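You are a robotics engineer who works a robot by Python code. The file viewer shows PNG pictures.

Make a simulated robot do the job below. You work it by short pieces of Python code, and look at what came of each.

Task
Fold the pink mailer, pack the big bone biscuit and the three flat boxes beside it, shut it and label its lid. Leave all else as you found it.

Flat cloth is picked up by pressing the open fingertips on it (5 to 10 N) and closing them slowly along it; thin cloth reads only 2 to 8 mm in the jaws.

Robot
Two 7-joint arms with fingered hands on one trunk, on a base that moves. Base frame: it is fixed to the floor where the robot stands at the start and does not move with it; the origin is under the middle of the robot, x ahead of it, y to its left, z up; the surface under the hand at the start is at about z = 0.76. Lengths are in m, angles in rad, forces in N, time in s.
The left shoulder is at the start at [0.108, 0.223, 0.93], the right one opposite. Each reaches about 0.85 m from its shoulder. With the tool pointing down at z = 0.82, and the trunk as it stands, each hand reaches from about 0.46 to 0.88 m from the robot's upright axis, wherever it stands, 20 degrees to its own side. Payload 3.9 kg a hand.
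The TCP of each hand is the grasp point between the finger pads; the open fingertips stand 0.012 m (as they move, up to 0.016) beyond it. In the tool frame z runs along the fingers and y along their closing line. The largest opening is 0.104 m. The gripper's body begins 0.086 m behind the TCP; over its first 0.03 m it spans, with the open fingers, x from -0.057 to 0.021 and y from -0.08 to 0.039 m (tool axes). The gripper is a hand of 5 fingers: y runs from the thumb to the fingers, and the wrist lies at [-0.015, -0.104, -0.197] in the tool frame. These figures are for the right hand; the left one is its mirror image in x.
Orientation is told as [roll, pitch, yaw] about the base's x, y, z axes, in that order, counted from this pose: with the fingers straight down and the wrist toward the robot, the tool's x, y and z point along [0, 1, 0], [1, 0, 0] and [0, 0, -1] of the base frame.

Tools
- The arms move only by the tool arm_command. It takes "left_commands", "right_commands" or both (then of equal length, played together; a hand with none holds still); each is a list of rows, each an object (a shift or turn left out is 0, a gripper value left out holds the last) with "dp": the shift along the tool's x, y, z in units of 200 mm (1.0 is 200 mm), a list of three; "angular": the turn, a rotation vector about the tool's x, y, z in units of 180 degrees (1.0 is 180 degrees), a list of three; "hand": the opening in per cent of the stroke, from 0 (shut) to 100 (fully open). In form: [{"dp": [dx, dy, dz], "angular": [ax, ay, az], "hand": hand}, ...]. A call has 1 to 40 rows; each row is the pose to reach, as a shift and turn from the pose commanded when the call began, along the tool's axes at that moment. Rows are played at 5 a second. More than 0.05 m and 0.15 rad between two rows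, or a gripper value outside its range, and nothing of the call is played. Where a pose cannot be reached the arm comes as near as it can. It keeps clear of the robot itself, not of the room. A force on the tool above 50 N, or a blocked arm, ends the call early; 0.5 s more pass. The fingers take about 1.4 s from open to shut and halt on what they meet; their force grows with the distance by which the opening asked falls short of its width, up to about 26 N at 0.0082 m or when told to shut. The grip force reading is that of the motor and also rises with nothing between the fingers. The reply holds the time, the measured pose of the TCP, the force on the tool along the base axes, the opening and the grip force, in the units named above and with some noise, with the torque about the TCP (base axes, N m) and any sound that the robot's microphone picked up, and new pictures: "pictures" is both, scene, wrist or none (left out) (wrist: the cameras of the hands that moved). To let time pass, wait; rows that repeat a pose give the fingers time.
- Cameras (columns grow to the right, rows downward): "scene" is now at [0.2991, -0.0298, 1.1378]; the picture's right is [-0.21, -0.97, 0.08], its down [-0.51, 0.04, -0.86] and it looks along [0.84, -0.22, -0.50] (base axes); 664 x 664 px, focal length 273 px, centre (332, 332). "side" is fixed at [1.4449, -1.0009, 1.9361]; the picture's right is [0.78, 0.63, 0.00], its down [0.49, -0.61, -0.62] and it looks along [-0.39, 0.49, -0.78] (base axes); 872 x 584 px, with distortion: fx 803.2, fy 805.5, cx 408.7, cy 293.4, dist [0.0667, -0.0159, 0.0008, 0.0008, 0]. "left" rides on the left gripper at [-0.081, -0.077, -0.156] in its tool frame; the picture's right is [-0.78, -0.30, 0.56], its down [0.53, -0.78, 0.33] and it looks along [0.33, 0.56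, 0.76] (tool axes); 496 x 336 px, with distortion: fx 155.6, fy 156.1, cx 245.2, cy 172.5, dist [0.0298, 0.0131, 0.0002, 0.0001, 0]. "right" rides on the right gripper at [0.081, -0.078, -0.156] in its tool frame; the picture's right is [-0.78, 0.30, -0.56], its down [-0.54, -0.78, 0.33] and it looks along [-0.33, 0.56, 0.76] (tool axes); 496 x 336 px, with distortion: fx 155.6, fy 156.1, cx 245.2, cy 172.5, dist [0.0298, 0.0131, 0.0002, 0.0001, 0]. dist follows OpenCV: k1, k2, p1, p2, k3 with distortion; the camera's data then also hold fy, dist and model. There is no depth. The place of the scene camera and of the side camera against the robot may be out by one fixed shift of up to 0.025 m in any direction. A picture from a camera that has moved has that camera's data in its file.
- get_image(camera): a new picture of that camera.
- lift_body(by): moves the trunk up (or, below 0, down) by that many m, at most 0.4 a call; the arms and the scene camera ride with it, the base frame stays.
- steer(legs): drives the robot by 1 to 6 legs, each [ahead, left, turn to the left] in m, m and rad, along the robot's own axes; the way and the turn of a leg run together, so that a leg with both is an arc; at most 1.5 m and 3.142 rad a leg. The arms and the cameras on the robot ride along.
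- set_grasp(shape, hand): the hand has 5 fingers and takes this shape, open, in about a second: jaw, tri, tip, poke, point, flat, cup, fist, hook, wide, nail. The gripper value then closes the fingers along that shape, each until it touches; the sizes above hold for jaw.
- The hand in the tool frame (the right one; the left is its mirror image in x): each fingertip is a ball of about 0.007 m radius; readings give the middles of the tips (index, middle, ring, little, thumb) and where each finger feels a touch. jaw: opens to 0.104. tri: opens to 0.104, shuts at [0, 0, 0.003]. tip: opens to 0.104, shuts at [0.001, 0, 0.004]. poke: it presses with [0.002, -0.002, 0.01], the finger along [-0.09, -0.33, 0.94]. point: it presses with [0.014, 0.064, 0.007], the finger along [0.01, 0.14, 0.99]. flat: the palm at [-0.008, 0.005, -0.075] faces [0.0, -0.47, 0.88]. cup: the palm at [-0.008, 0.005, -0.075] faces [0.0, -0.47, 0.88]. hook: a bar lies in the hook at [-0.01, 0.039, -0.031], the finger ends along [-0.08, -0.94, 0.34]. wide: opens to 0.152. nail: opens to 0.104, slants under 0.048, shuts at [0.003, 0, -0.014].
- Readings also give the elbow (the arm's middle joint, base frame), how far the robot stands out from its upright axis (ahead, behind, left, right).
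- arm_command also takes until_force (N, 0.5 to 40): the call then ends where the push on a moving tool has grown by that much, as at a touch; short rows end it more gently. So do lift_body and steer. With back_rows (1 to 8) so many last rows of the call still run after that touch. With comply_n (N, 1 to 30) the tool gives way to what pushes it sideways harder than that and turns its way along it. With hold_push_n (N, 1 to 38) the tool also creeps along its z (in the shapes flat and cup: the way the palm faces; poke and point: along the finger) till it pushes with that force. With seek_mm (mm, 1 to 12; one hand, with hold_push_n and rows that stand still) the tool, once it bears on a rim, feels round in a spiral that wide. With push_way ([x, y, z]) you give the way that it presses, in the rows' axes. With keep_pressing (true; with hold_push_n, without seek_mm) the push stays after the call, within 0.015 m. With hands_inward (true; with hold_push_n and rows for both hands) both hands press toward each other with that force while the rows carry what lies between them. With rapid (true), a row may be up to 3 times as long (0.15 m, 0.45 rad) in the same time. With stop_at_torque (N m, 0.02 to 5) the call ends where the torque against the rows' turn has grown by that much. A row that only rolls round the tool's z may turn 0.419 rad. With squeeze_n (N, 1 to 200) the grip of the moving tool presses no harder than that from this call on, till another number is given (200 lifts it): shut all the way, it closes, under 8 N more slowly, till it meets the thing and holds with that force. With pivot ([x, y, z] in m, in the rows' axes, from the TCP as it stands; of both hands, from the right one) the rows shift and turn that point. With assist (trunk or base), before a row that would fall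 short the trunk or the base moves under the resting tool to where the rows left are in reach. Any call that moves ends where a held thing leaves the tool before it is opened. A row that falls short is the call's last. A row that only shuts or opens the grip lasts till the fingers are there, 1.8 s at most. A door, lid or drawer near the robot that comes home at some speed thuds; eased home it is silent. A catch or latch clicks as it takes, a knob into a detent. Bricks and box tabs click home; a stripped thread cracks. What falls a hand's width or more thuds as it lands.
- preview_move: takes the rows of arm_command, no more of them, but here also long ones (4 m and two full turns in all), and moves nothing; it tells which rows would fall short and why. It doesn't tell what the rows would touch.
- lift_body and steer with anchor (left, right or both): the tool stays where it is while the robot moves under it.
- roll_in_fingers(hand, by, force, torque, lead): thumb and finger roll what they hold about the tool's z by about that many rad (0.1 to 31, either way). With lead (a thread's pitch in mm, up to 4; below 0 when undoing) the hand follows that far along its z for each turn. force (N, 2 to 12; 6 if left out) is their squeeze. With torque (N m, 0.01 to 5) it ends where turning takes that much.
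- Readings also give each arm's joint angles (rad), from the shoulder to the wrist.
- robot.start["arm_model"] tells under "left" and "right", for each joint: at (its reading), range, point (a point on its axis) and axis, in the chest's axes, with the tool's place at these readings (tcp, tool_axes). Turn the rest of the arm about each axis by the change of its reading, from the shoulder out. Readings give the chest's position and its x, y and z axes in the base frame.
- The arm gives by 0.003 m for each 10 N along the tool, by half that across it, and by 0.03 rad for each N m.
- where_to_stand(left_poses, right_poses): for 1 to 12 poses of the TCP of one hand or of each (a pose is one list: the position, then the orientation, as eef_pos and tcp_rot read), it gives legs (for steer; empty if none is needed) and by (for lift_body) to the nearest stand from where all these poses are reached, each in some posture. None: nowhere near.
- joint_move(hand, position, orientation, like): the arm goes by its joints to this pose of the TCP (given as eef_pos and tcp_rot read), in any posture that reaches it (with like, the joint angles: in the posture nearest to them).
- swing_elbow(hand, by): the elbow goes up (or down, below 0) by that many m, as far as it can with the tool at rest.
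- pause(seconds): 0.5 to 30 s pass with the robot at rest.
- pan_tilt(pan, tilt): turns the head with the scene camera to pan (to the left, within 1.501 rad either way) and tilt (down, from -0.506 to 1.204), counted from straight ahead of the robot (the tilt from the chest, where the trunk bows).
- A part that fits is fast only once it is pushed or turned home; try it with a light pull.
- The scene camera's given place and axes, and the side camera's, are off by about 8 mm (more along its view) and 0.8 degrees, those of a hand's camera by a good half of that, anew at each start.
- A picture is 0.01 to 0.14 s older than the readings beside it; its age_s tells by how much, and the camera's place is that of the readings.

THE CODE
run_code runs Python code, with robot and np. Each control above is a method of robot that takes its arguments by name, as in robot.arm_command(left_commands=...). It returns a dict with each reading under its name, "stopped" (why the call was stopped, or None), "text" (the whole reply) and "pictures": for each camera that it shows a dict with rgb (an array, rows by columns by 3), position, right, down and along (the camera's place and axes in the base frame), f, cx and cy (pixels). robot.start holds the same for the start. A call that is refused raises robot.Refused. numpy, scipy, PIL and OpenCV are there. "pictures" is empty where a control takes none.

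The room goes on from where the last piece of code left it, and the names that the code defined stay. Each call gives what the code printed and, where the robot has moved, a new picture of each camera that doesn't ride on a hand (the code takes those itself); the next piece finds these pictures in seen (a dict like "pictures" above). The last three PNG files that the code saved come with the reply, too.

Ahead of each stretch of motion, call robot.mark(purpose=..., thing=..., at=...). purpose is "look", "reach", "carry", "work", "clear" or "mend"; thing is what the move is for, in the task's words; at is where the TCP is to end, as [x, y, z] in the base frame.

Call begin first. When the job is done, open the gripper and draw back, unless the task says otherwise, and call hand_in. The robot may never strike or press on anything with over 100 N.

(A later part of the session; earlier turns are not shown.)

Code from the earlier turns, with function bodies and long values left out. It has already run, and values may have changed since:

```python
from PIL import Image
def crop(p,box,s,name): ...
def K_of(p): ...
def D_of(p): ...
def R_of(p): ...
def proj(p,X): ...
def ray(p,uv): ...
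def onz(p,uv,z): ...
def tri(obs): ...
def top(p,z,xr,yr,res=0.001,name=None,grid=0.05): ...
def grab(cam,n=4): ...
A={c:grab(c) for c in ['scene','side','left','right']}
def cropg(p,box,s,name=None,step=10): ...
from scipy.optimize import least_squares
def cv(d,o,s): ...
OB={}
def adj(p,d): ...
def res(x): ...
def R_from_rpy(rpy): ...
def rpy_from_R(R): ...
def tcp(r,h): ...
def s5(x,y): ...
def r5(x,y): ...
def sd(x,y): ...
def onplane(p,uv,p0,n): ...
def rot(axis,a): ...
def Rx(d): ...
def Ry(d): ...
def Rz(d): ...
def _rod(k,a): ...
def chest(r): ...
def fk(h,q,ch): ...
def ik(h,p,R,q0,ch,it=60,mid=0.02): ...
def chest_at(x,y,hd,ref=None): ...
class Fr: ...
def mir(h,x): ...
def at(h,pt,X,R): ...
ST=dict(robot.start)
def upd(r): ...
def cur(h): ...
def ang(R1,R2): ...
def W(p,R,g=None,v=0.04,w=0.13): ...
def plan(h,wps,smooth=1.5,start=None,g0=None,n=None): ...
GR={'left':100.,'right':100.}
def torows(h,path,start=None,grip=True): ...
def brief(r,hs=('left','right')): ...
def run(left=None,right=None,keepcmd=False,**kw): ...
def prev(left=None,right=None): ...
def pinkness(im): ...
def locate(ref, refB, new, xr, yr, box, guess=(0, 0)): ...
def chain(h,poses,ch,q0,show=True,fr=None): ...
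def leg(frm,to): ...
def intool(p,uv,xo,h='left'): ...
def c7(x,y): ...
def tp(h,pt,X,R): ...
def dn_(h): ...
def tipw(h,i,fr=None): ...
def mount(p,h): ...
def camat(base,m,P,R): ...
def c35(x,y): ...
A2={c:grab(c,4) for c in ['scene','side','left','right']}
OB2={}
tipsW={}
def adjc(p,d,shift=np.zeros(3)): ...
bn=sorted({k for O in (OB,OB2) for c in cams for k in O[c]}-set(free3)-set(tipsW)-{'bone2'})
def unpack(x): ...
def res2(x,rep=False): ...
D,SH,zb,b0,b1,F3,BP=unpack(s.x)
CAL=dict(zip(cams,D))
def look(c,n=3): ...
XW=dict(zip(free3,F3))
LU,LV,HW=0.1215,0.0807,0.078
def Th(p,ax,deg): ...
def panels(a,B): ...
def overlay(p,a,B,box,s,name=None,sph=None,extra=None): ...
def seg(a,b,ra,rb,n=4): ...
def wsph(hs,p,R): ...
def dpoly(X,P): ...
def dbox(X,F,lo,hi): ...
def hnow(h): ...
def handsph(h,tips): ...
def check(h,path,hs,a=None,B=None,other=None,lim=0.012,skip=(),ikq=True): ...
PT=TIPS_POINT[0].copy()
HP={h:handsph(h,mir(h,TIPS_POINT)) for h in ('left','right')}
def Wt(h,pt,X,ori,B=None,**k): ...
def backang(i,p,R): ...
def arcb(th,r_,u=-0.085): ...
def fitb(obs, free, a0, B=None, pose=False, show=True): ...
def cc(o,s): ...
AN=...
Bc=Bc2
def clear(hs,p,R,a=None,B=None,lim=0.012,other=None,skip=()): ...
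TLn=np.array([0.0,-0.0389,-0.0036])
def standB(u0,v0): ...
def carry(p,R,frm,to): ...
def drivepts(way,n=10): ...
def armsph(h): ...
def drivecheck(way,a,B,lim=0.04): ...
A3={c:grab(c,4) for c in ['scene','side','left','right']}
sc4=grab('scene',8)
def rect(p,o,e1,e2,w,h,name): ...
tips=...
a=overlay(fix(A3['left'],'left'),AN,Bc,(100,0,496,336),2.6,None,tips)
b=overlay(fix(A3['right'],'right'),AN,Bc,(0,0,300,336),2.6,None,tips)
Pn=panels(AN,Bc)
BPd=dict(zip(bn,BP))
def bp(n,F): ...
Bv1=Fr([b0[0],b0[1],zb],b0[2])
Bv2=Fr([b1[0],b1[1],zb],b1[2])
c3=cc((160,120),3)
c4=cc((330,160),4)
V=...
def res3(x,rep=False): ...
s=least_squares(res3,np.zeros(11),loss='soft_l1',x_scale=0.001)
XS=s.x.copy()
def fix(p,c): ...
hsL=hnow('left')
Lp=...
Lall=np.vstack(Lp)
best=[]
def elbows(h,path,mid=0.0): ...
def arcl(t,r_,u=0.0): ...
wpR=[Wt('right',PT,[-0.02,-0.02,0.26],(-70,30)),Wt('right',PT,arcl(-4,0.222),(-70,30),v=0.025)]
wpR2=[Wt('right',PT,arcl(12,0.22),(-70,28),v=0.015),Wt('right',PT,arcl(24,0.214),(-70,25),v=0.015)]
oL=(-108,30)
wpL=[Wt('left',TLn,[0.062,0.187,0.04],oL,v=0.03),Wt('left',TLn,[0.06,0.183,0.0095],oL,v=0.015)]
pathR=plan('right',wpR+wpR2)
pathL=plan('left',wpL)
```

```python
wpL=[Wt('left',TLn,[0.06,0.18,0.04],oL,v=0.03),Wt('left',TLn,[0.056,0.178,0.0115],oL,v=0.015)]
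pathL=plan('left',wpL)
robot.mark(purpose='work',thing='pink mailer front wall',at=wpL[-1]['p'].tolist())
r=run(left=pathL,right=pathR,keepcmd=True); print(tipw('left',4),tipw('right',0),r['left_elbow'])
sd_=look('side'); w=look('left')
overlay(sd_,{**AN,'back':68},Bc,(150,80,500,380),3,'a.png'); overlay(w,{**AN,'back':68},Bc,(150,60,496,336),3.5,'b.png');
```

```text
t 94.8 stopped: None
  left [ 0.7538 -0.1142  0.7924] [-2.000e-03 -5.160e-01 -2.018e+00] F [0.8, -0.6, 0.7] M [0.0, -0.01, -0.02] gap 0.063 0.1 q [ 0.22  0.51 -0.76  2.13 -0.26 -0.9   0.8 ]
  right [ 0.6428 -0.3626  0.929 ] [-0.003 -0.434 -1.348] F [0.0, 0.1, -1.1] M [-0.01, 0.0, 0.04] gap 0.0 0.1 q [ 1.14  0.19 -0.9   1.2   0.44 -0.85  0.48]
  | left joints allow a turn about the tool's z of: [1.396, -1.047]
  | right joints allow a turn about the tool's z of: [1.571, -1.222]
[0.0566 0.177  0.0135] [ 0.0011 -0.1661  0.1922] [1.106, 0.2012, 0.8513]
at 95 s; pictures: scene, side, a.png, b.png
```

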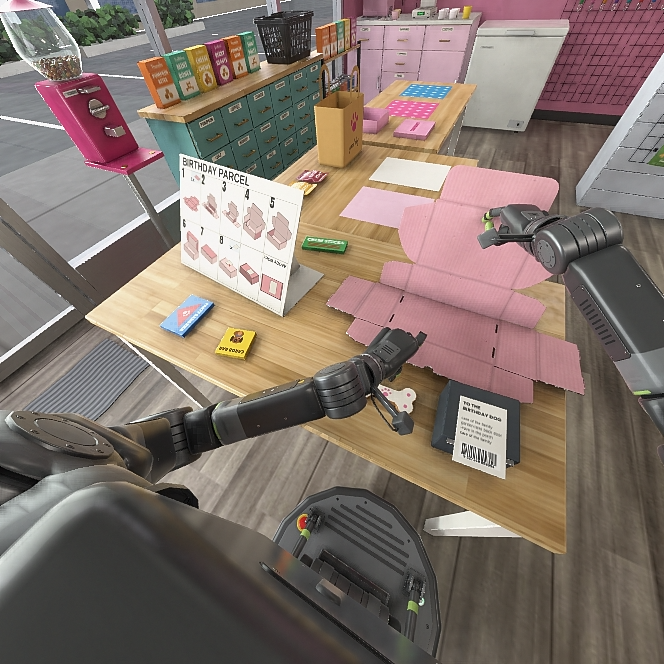

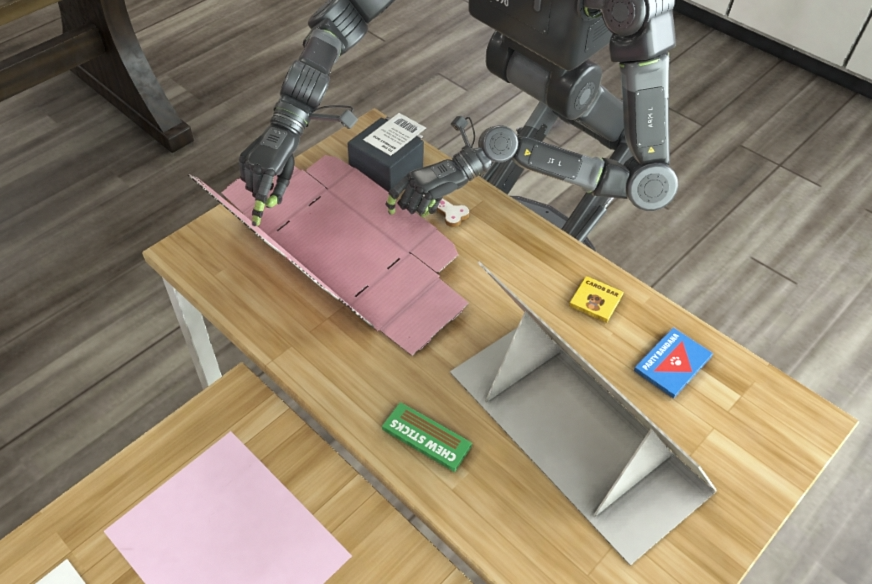

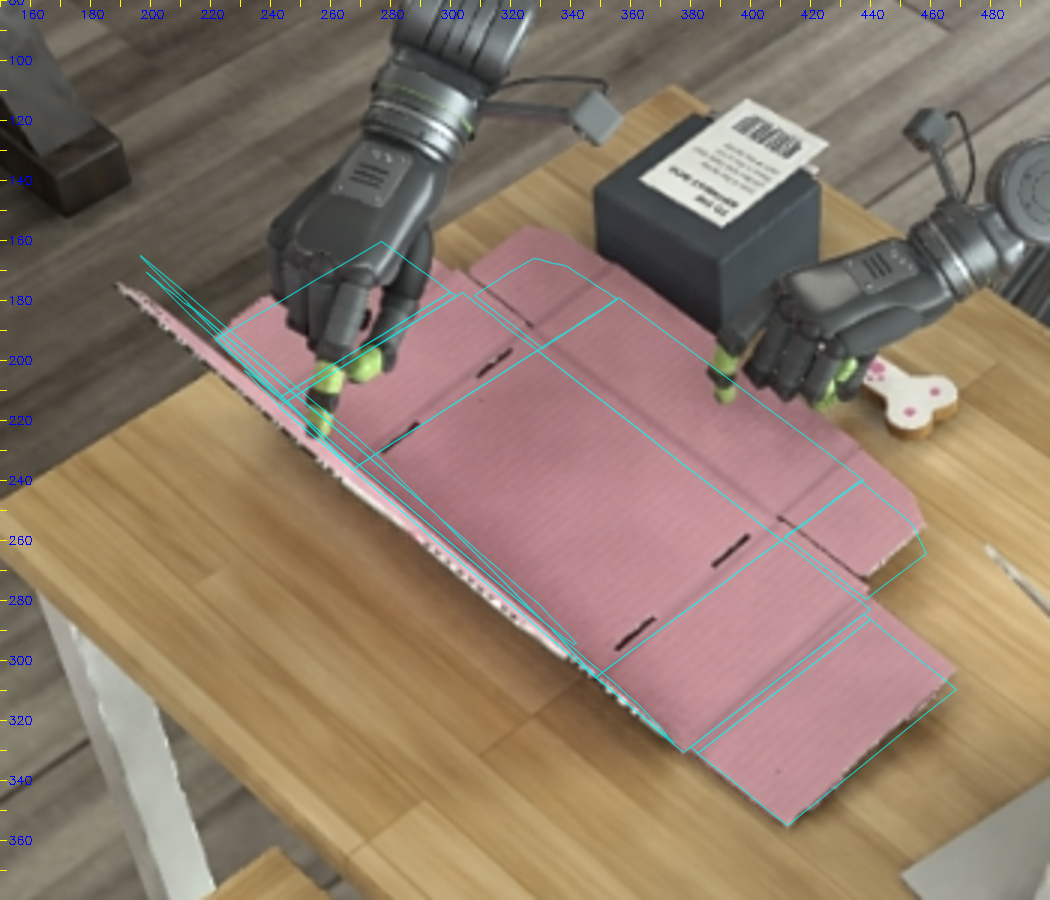

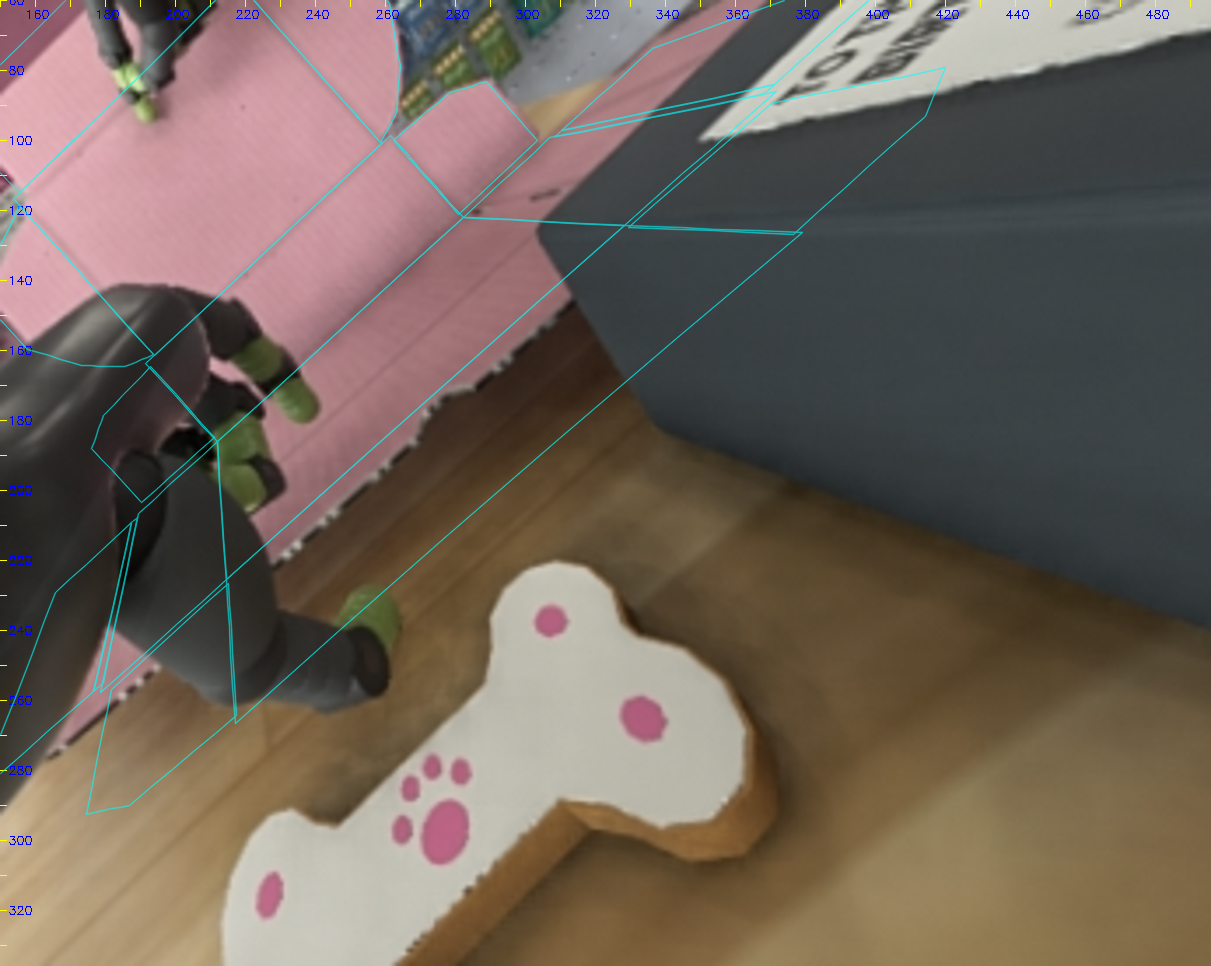

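```python
def edge_on_cyl(p,uv,axis_v,rad):
    d=ray(p,uv)[0]; ts=np.linspace(0.02,0.6,2000); X=Bc.l(p['position']+ts[:,None]*d); f=np.hypot(X[:,1]-axis_v,X[:,2]+0.001)-rad
    i=np.where(np.diff(np.sign(f))!=0)[0][0]; return X[i]
E=edge_on_cyl(w,(150+370/3.5,60+487/3.5),-LV,0.2377); print(np.round(E,4),tipw('left',0))
assert E[2]>0.028
wpL=[Wt('left',TLn,[0.054,0.160,0.008],oL,v=0.012),Wt('left',TLn,[0.052,0.140,0.008],oL,v=0.012)]
r=run(left=plan('left',wpL),keepcmd=True); print(tipw('left',4),tipw('left',0))
w=look('left'); cropg(w,(150,60,496,336),3.5,'b.png');
oH=(-35,-15)
wpR=[Wt('right',PT,arcl(8,0.214),(-68,26),v=0.02),Wt('right',PT,[-0.005,-0.035,0.17],(-55,10),v=0.03),Wt('right',PT,[0.0,-0.025,0.06],oH,v=0.03),Wt('right',PT,[0.0,-0.025,0.012],oH,v=0.015)]
pathR=plan('right',wpR); check('right',pathR,HP['right'],{**AN,'back':85},other=wsph(hsL,*tcp(ST,'left')),lim=0.012); prev(right=pathR);
```

```text
[0.032  0.155  0.0316] [0.0354 0.1142 0.0521]
t 96.1 stopped: None
  left [ 0.7448 -0.1503  0.7895] [-0.004 -0.516 -2.018] F [-0.6, -0.2, -0.5] M [-0.01, 0.03, -0.02] gap 0.063 0.1 q [ 0.31  0.47 -0.76  2.01 -0.19 -0.87  0.77]
  | left_touch: [-, -, -, -, [0.0069, -0.0412, -0.0304]]
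  | left joints allow a turn about the tool's z of: [1.222, -1.047]
[0.0523 0.1401 0.0106] [0.031  0.0773 0.0492]
    right 0 {'lid': ('th2', -9), 'tuck': ('palm', -13)}
    right 1 {'lid': ('lit1', -9), 'tuck': ('idx1', -10)}
    right 2 {'lid': ('idx2', -8), 'tuck': ('idx2', -6)}
    right 3 {'lid': ('idx3', -8), 'tuck': ('idx2', 7)}
    right 13 {'floor': ('idx3', 9)}
    right 14 {'table': ('idx3', 7), 'floor': ('idx3', 5)}
    right 15 rows, end q [ 1.24  0.18 -1.18  0.93  1.19 -1.21 -0.32] elbow [0.44 0.05 1.02]
15 rows: every row is in reach
right fingertips at the last pose, as now bent (base frame): [[0.683, -0.273, 0.774], [0.628, -0.255, 0.847], [0.617, -0.265, 0.853], [0.609, -0.275, 0.858], [0.668, -0.254, 0.808]]
at 96 s; pictures: scene, side, b.png
```

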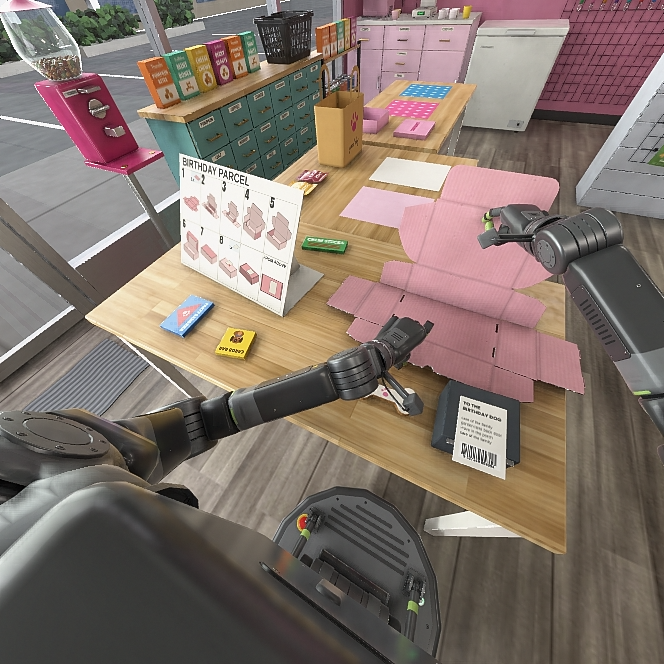

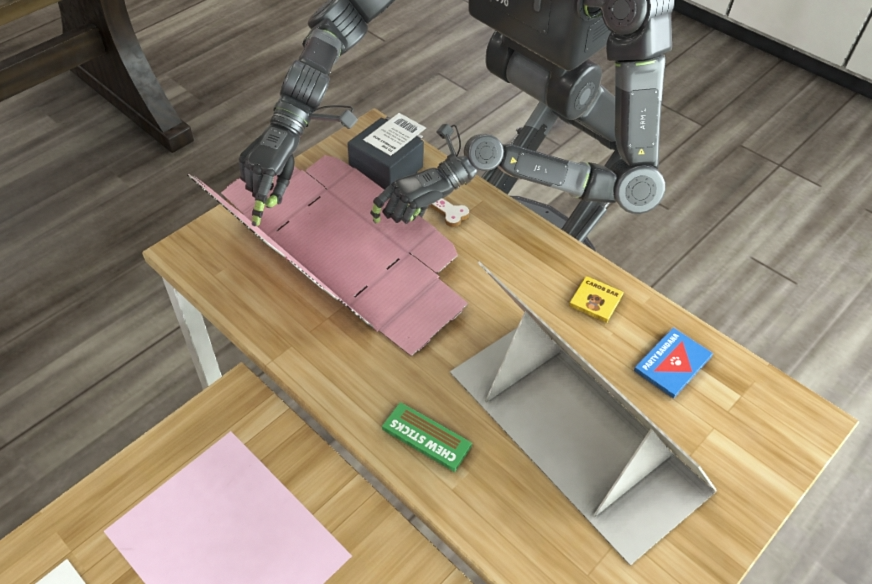

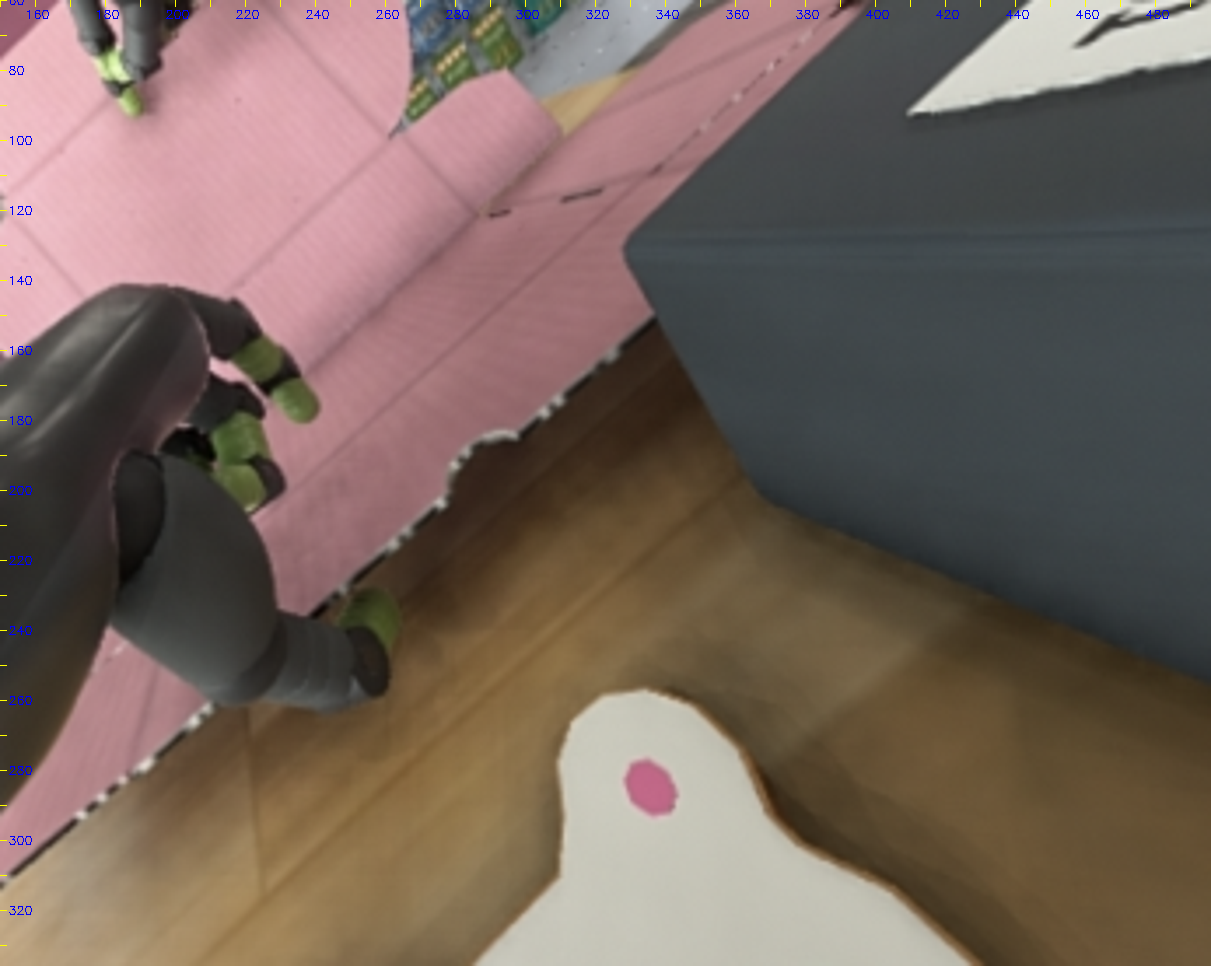

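```python
robot.mark(purpose='work',thing='pink mailer floor',at=wpR[-1]['p'].tolist())
r=run(right=pathR,keepcmd=True)
p,R=cur('right'); r=run(right=[(p,R,GR['right'])]*6,hold_push_n=12,push_way=dn_('right'),keep_pressing=True)
print(tipw('right',0),ST['right_fingertips'][0],tipw('left',4),ST.get('left_touch'),ST['left_contact_force'])
sd_=look('side'); w=look('left')
overlay(sd_,{**AN,'front':20},Bc,(200,100,500,380),3.5,'a.png'); overlay(w,{**AN,'front':20},Bc,(150,60,496,336),3.5,'b.png');
```

```text
t 99.6 stopped: None
  right [ 0.629  -0.2419  0.7905] [ 0.002  0.257 -0.739] F [-0.6, -0.2, 3.7] M [-0.09, -0.19, 0.01] gap 0.0 0.2 q [ 1.19  0.16 -1.07  0.95  1.1  -1.25 -0.34]
  | left_touch: [-, -, -, -, [0.0058, -0.0437, -0.0207]]
  | right_touch: [[0.0186, 0.0684, 0.005], -, -, -, -]
  | right joints allow a turn about the tool's z of: [1.92, -0.524]
t 101.1 stopped: None
  right [ 0.6291 -0.2434  0.7876] [ 0.002  0.242 -0.738] F [-2.8, 1.1, 10.7] M [-0.27, -0.56, 0.03] gap 0.0961 0.1 q [ 1.18  0.16 -1.07  0.94  1.1  -1.23 -0.35]
  | left_mean force: [0.57, 0.39, -2.33]
  | left_touch: [-, -, -, -, [0.003, -0.043, -0.0206]]
  | right_mean force: [-1.77, 0.66, 8.29]
  | right_still pressing with: 12
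  | right_touch: [[0.0168, 0.0672, 0.0048], -, -, -, -]
  | right joints allow a turn about the tool's z of: [1.92, -0.349]
[-0.0037 -0.024   0.0099] [0.0137, 0.0625, -0.0002] [0.0529 0.1412 0.009 ] [None, None, None, None, [0.003, -0.043, -0.0206]] [0.4, -0.1, -1.9]
at 101 s; pictures: scene, side, a.png, b.png
```

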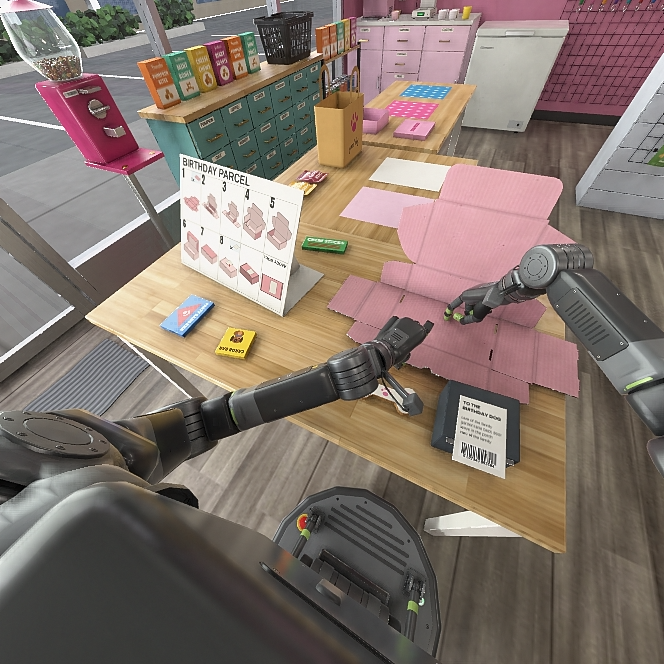

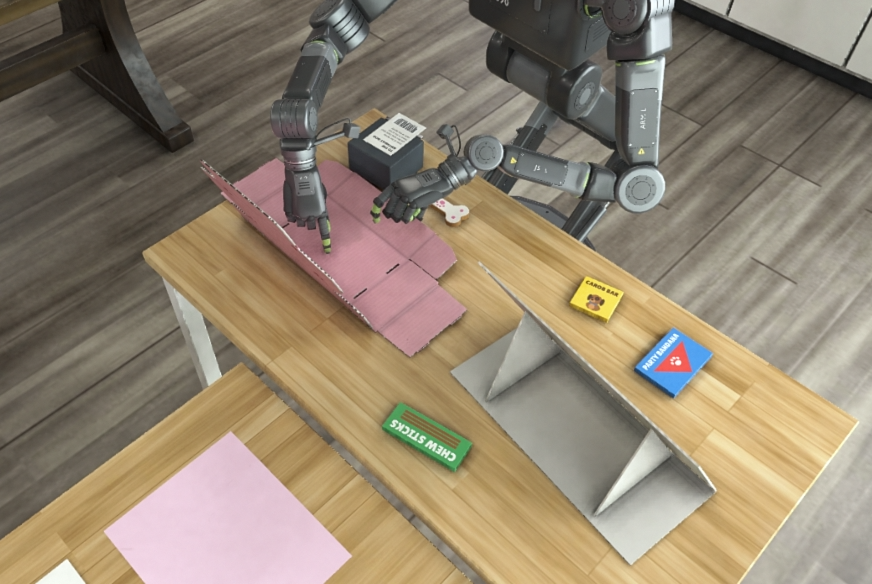

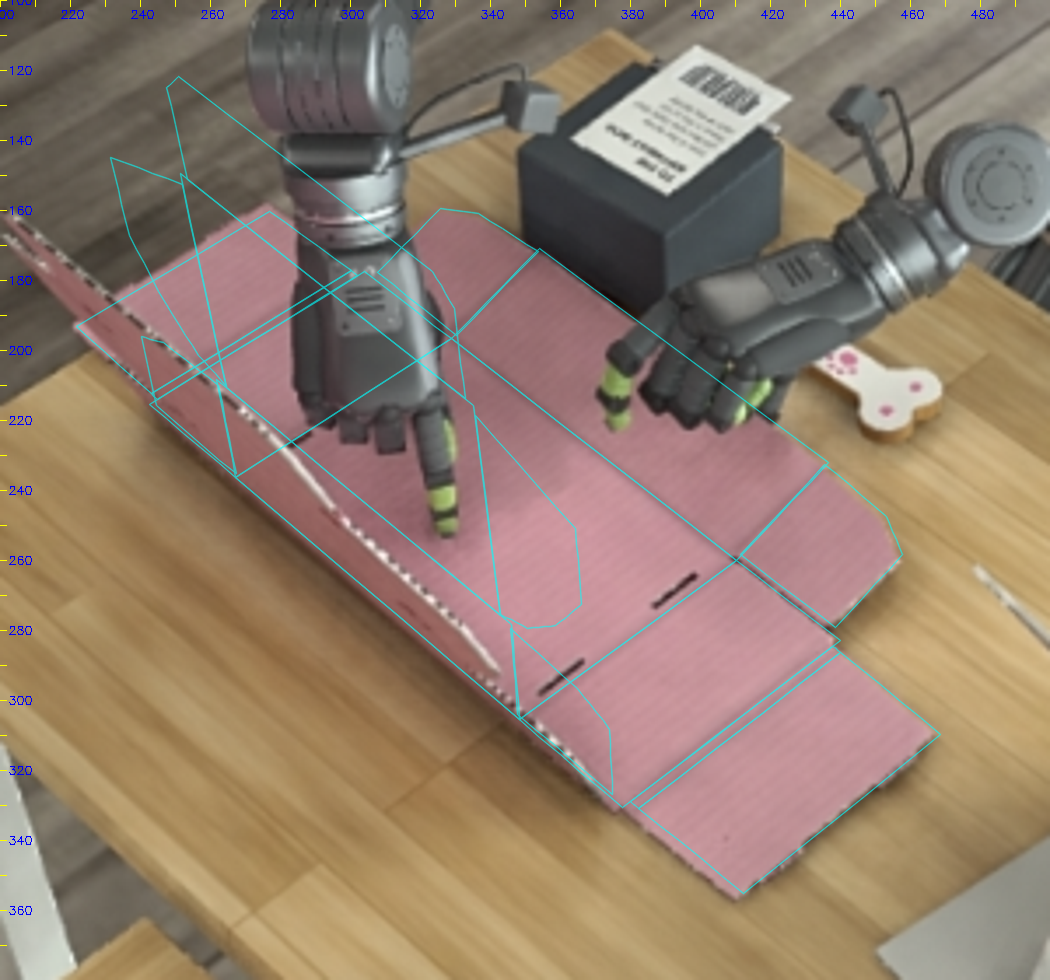

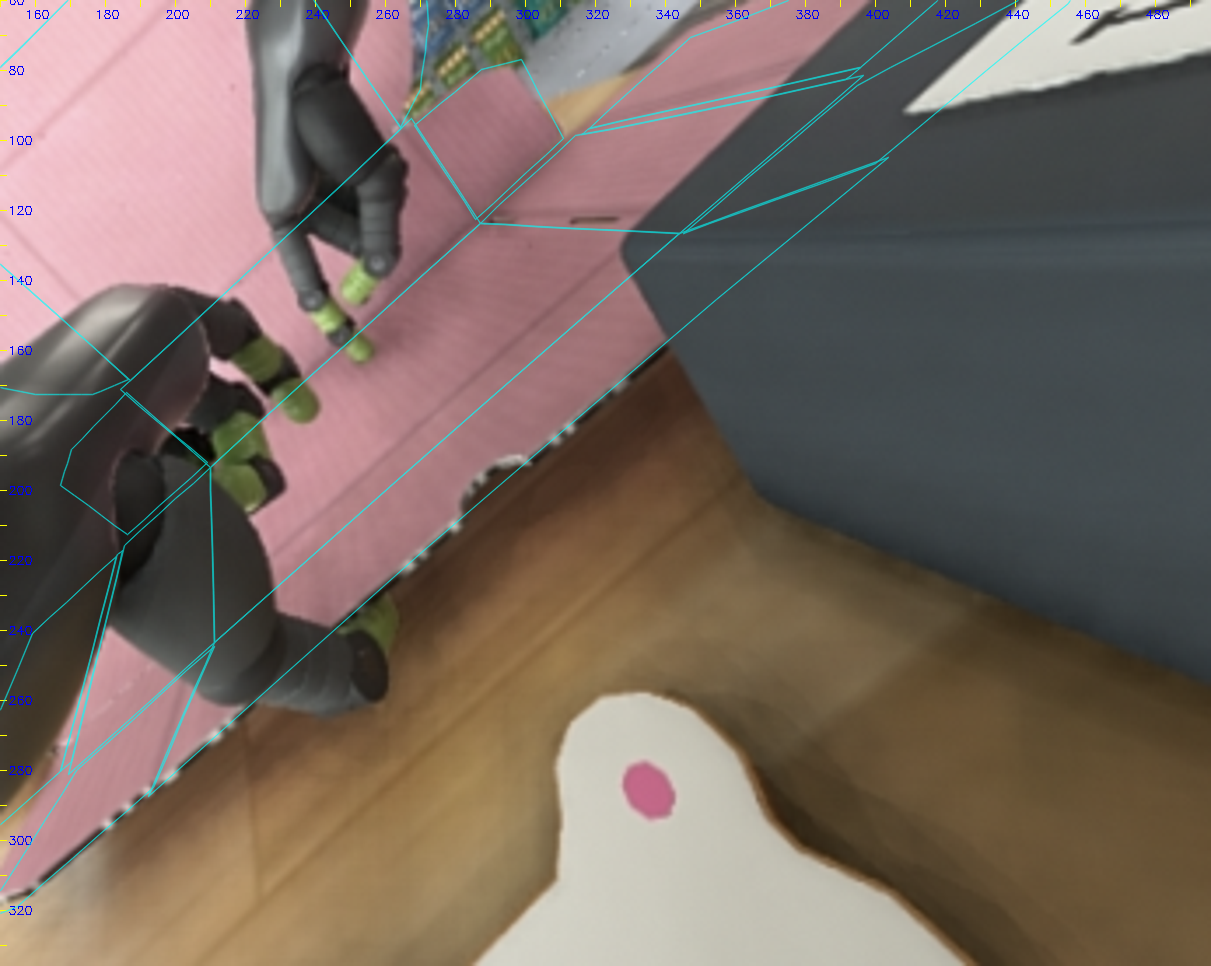

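```python
p,R=cur('right'); r=run(right=[(p,R,GR['right'])]*4,hold_push_n=16,push_way=dn_('right'))
print(tipw('right',0),ST['right_fingertips'][0])
def arcf(t,r_,u): return [u,0.078+r_*np.cos(np.radians(t)),r_*np.sin(np.radians(t))-0.001]
wpL=[Wt('left',TLn,arcf(t,rr,u),(-108,pt_),v=0.012) for t,rr,u,pt_ in [(22,0.063,0.054,30),(36,0.063,0.058,30),(52,0.062,0.064,29),(68,0.062,0.07,28),(84,0.062,0.075,26),(100,0.062,0.078,24),(115,0.062,0.078,22),(128,0.062,0.078,20)]]
pathL=plan('left',wpL)
def frontang(i,p,R):
    x=Bc.l(p+R@TLn); dv=x[1]-LV; dz=x[2]+0.001
    return {**AN,'back':80,'front':np.degrees(np.arctan2(dz,dv)+np.arcsin(0.0085/np.hypot(dv,dz)))}
check('left',pathL,hsL,frontang,other=wsph(hnow('right'),*tcp(ST,'right')),lim=0.008)
robot.mark(purpose='work',thing='pink mailer front wall',at=wpL[-1]['p'].tolist())
r=run(left=pathL,keepcmd=True); print(tipw('left',4),ST['right_contact_force'],tipw('right',0))
sd_=look('side'); sc=look('scene')
overlay(sd_,{**AN,'back':78,'front':134},Bc,(180,100,480,380),3.5,'a.png'); overlay(sc,{**AN,'back':78,'front':134},Bc,(310,160,600,430),4,'b.png');
```

```text
t 102.2 stopped: None
  right [ 0.6286 -0.2437  0.7846] [ 0.004  0.231 -0.734] F [-3.5, 2.7, 15.1] M [-0.39, -0.73, 0.08] gap 0.0003 0.1 q [ 1.18  0.17 -1.06  0.94  1.1  -1.22 -0.36]
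  | left_mean force: [0.37, -0.4, -3.26]
  | left_touch: [-, -, -, -, [0.0028, -0.0422, -0.0184]]
  | right_mean force: [-3.13, 2.69, 12.99]
  | right_touch: [[0.013, 0.0676, 0.0061], -, -, -, -]
  | right joints allow a turn about the tool's z of: [1.92, -0.524]
[-0.0039 -0.0235  0.0069] [0.0143, 0.0622, 0.0006]
    left 0 {'table': ('th3', 7), 'front': ('th3', -1)}
    left 1 {'front': ('th3', -1)}
    left 2 {'front': ('th3', -1)}
    left 3 {'front': ('th3', -1)}
    left 4 {'front': ('th3', -1)}
    left 5 {'front': ('th3', -1)}
    left 6 {'front': ('th3', -1)}
    left 7 {'front': ('th3', -1)}
    left 8 {'front': ('th3', -1)}
    left 9 {'front': ('th3', -1)}
    left 10 {'front': ('th3', -1)}
    left 11 {'front': ('th3', -1)}
    left 12 {'front': ('th3', -1)}
    left 13 rows, end q [ 0.71  0.45 -0.78  1.7   0.27 -0.97  0.58] elbow [1.07 0.08 0.9 ]
t 105.3 stopped: None
  left [ 0.7582 -0.2531  0.8245] [-0.005 -0.35  -2.016] F [-0.7, 3.1, 2.3] M [0.14, -0.01, 0.03] gap 0.0622 0.1 q [ 0.7   0.47 -0.78  1.73  0.28 -0.98  0.59]
  | left_touch: [-, -, -, -, [0.0019, -0.036, 0.0031]]
  | right_touch: [[0.0124, 0.0684, 0.0043], -, -, -, -]
  | left joints allow a turn about the tool's z of: [3.316, -2.094]
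[0.0795 0.0416 0.052 ] [3.6, -2.8, 10.6] [-0.0001 -0.0231  0.0054]
at 105 s; pictures: scene, side, a.png, b.png
```

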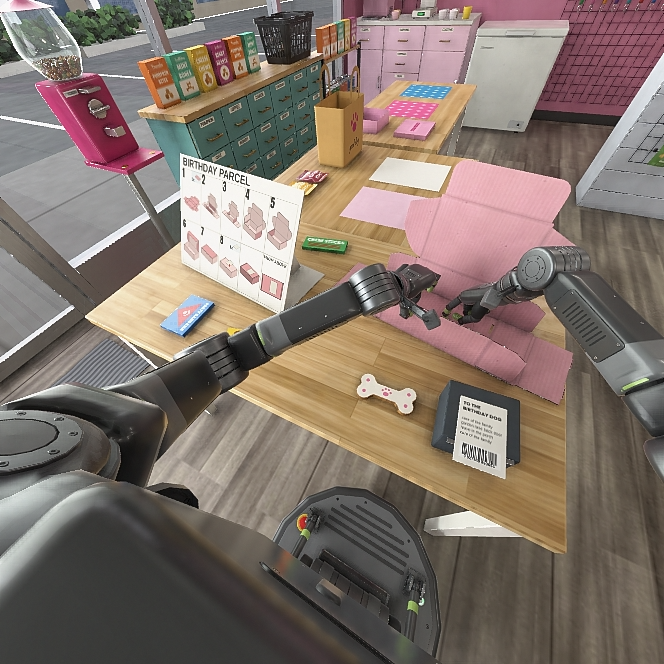

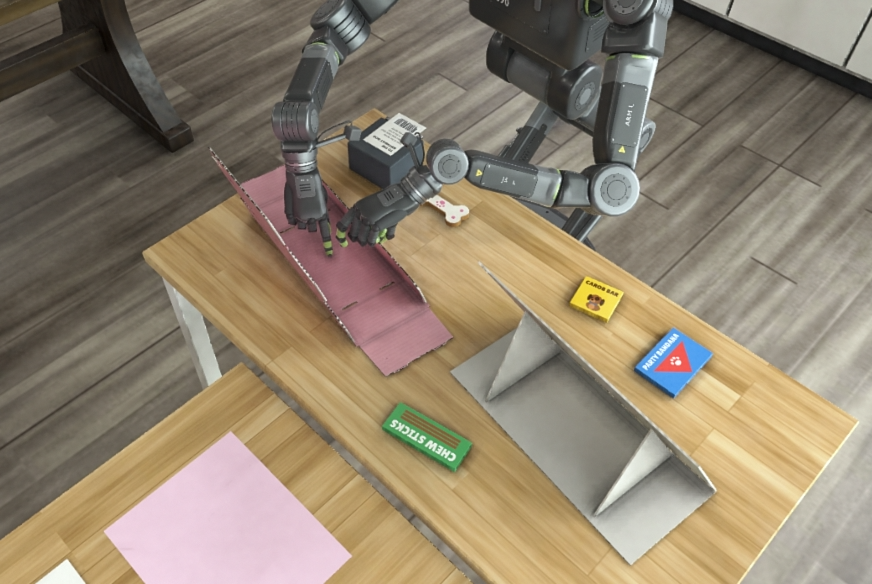

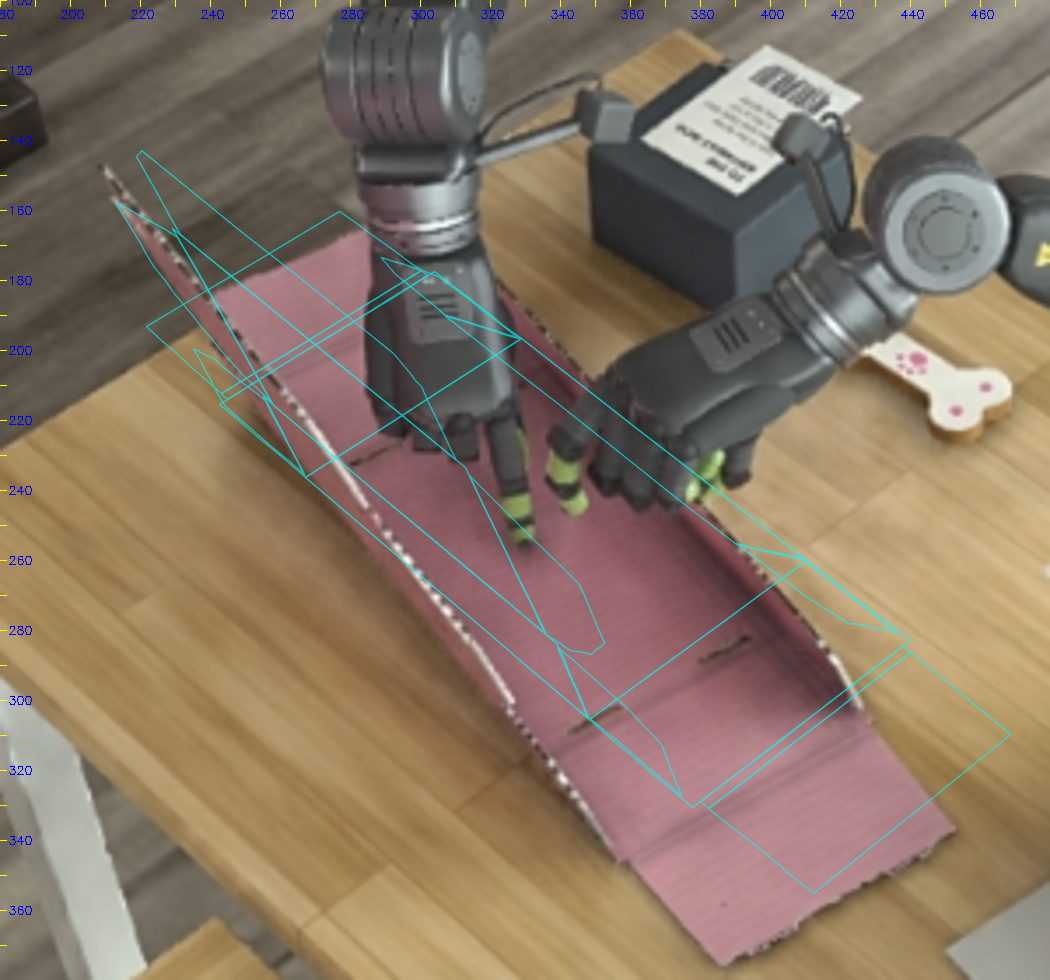

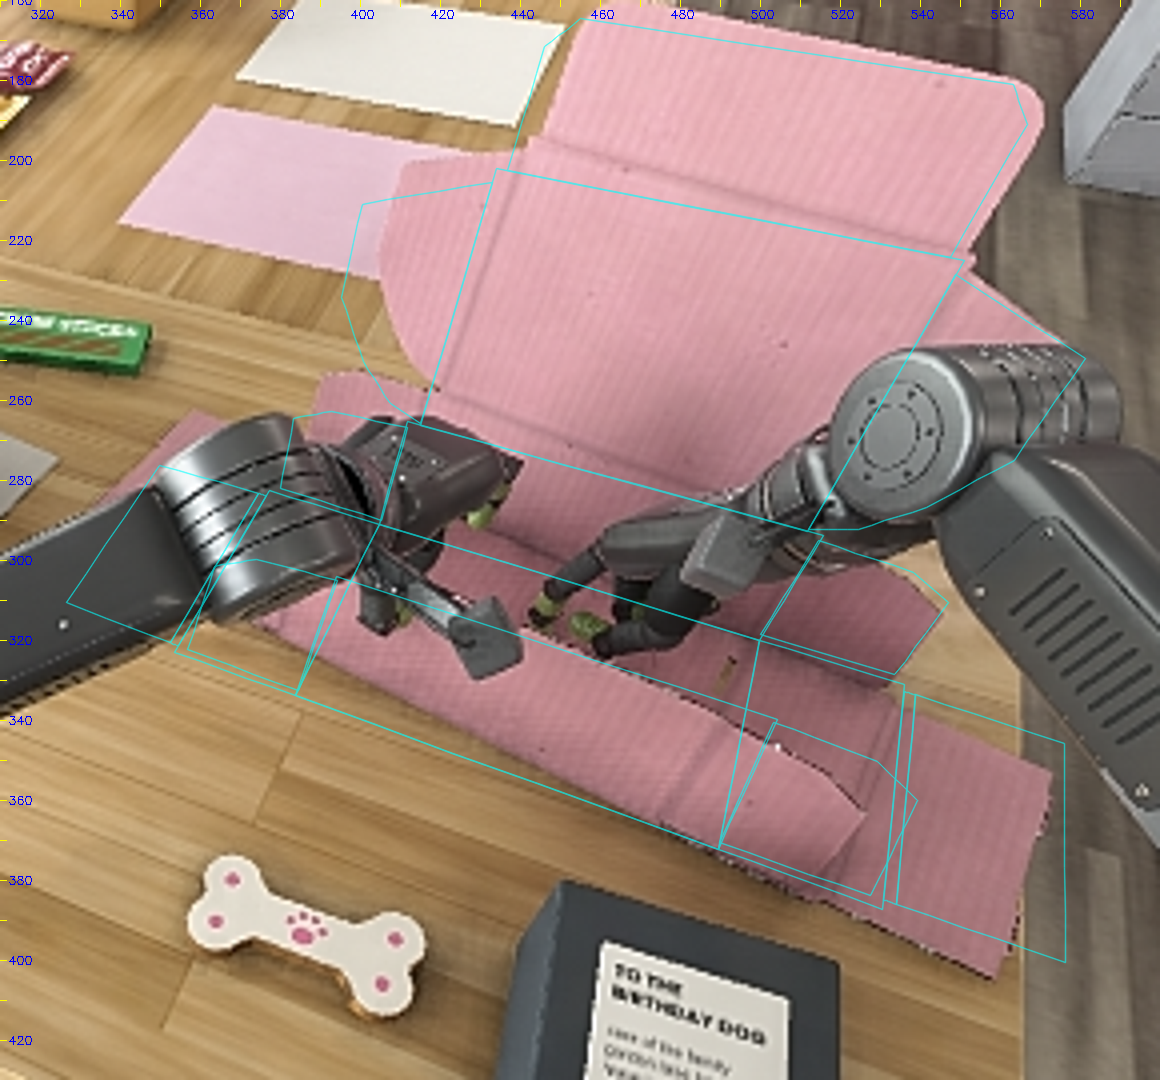

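```python
c=cc((310,160),4); c2=cc((180,100),3.5)
a,F=fitb([(sc,'iN',1,c(1052,771)),(sc,'iN',2,c(994,980)),(sc,'iF',1,c(193,410)),(sd_,'iF',1,c2(723,966)),(sd_,'iF',2,c2(957,829)),(sc,'eFN',2,c(867,817)),(sc,'eFN',3,c(822,771)),(sc,'wF',4,c(403,163)),(sc,'lid',2,c(529,137)),(sc,'lid',1,c(976,260)),(sc,'eBF',2,c(322,376)),(sc,'eBN',2,c(935,617)),(sd_,'wN',4,c2(112,198))],['back','lid','front'],{'back':78,'front':115},pose=True)
print(Bc.l(F.c),tipw('left',4,F),tipw('right',0,F))
overlay(sd_,a,F,(180,100,480,380),3.5,'a.png'); overlay(sc,a,F,(310,160,600,430),4,'b.png');
```

```text
{'back': 77.9, 'lid': -5.7, 'front': 110.6} pose [ 13.1 -21.   -9.2] res [-1.0, 0.7, -0.2, -0.3, 0.2, 0.6, -0.0, 0.4, 0.1, 0.3, -0.4, -0.5, 1.6, 0.7, 0.1, 0.5, 0.7, -0.1, -0.4, -0.8, -0.3, -0.0, 1.3, -0.3, 1.0, 0.7]
[ 0.01569374 -0.01913181  0.        ] [0.0533 0.0701 0.052 ] [-0.0149 -0.0064  0.0054]
at 105 s; pictures: a.png, b.png
```

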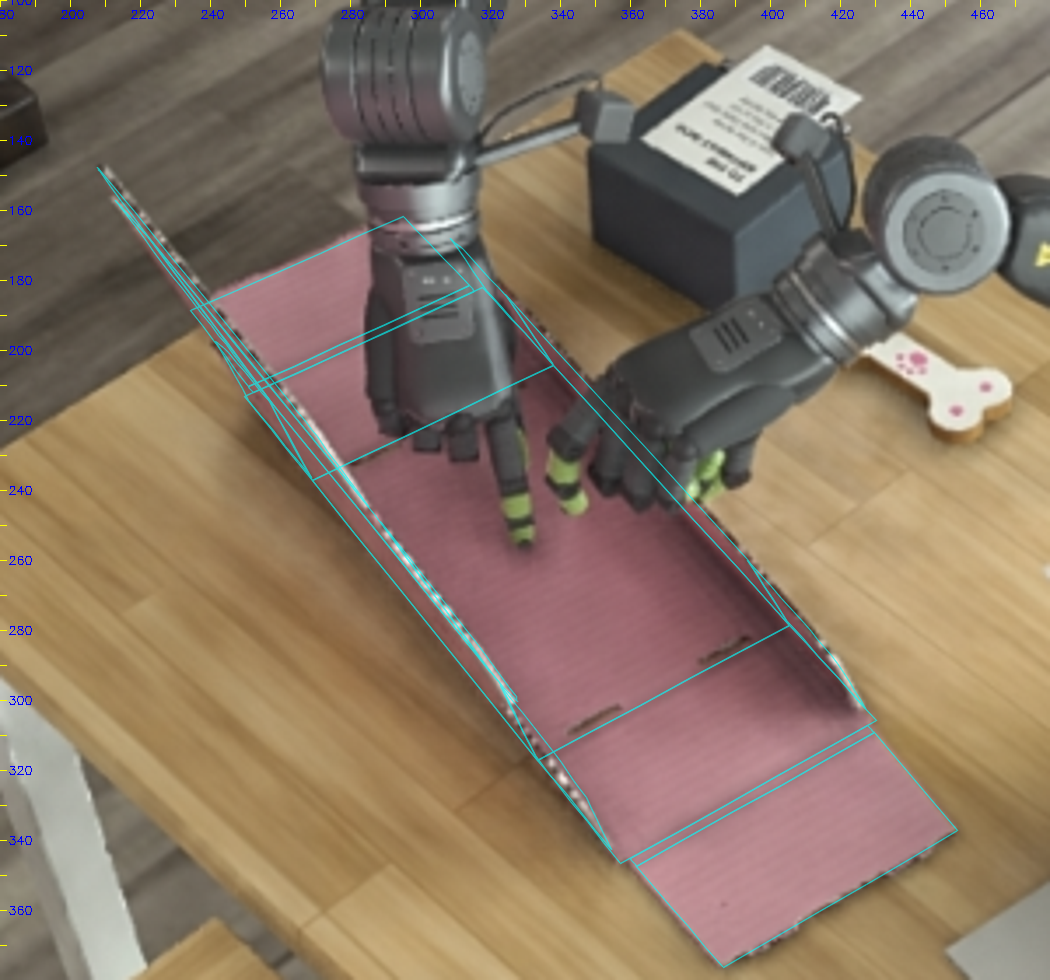

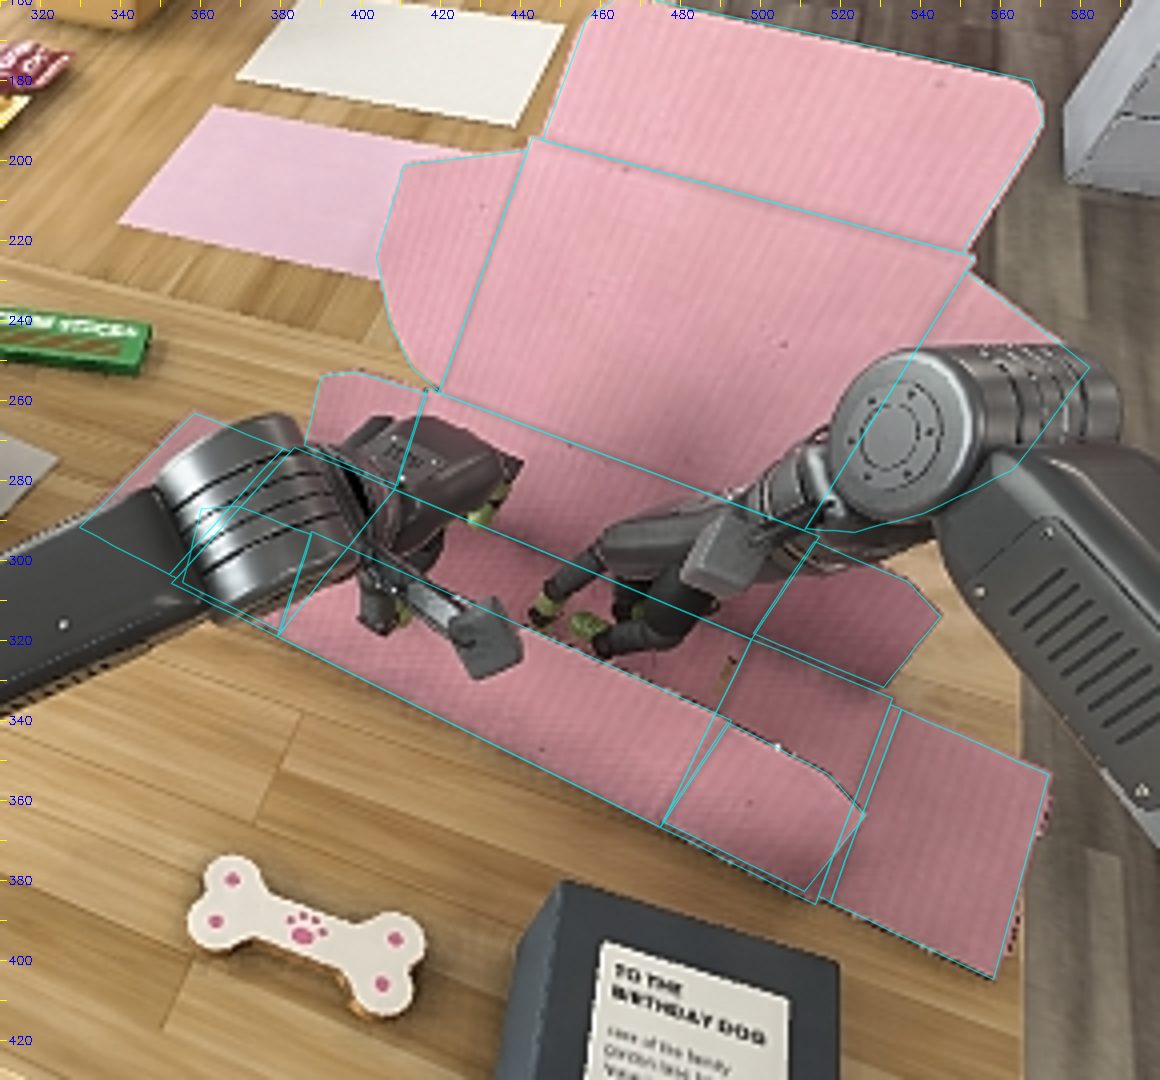

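```python
Bc=F; AN=dict(a)
for f in (120,128,134,140): print(f,clear(hnow('right'),*tcp(ST,'right'),{**AN,'front':f},Bc,0.02,skip=('floor','table')))
def arcf(t,r_,u): return [u,LV+r_*np.cos(np.radians(t)),r_*np.sin(np.radians(t))-0.001]
wpL=[Wt('left',TLn,arcf(t,rr,u),(-100,pt_),v=0.008) for t,rr,u,pt_ in [(108,0.058,0.053,19),(118,0.06,0.053,18),(129,0.058,0.053,17)]]
pathL=plan('left',wpL)
check('left',pathL,hsL,frontang,other=wsph(hnow('right'),*tcp(ST,'right')),lim=0.012)
print([round(frontang(0,p,R)['front'],1) for p,R,g in pathL])
```

```text
120 {'front': ('th2', 15)}
128 {'front': ('th2', 7)}
134 {'front': ('th2', 1)}
140 {'front': ('th2', -3)}
    left 0 {'front': ('th3', -1)}
    left 1 {'front': ('th3', -1)}
    left 2 {'front': ('th3', -1)}
    left 3 {'front': ('th3', -1)}
    left 4 {'front': ('th3', -1)}
    left 5 {'front': ('th3', -1)}
    left 6 rows, end q [ 0.8   0.42 -0.82  1.56  0.36 -0.95  0.52] elbow [1.06 0.05 0.92]
[np.float64(114.9), np.float64(117.8), np.float64(123.3), np.float64(129.4), np.float64(135.2), np.float64(137.4)]
at 105 s; pictures: none, as the robot has not moved
```

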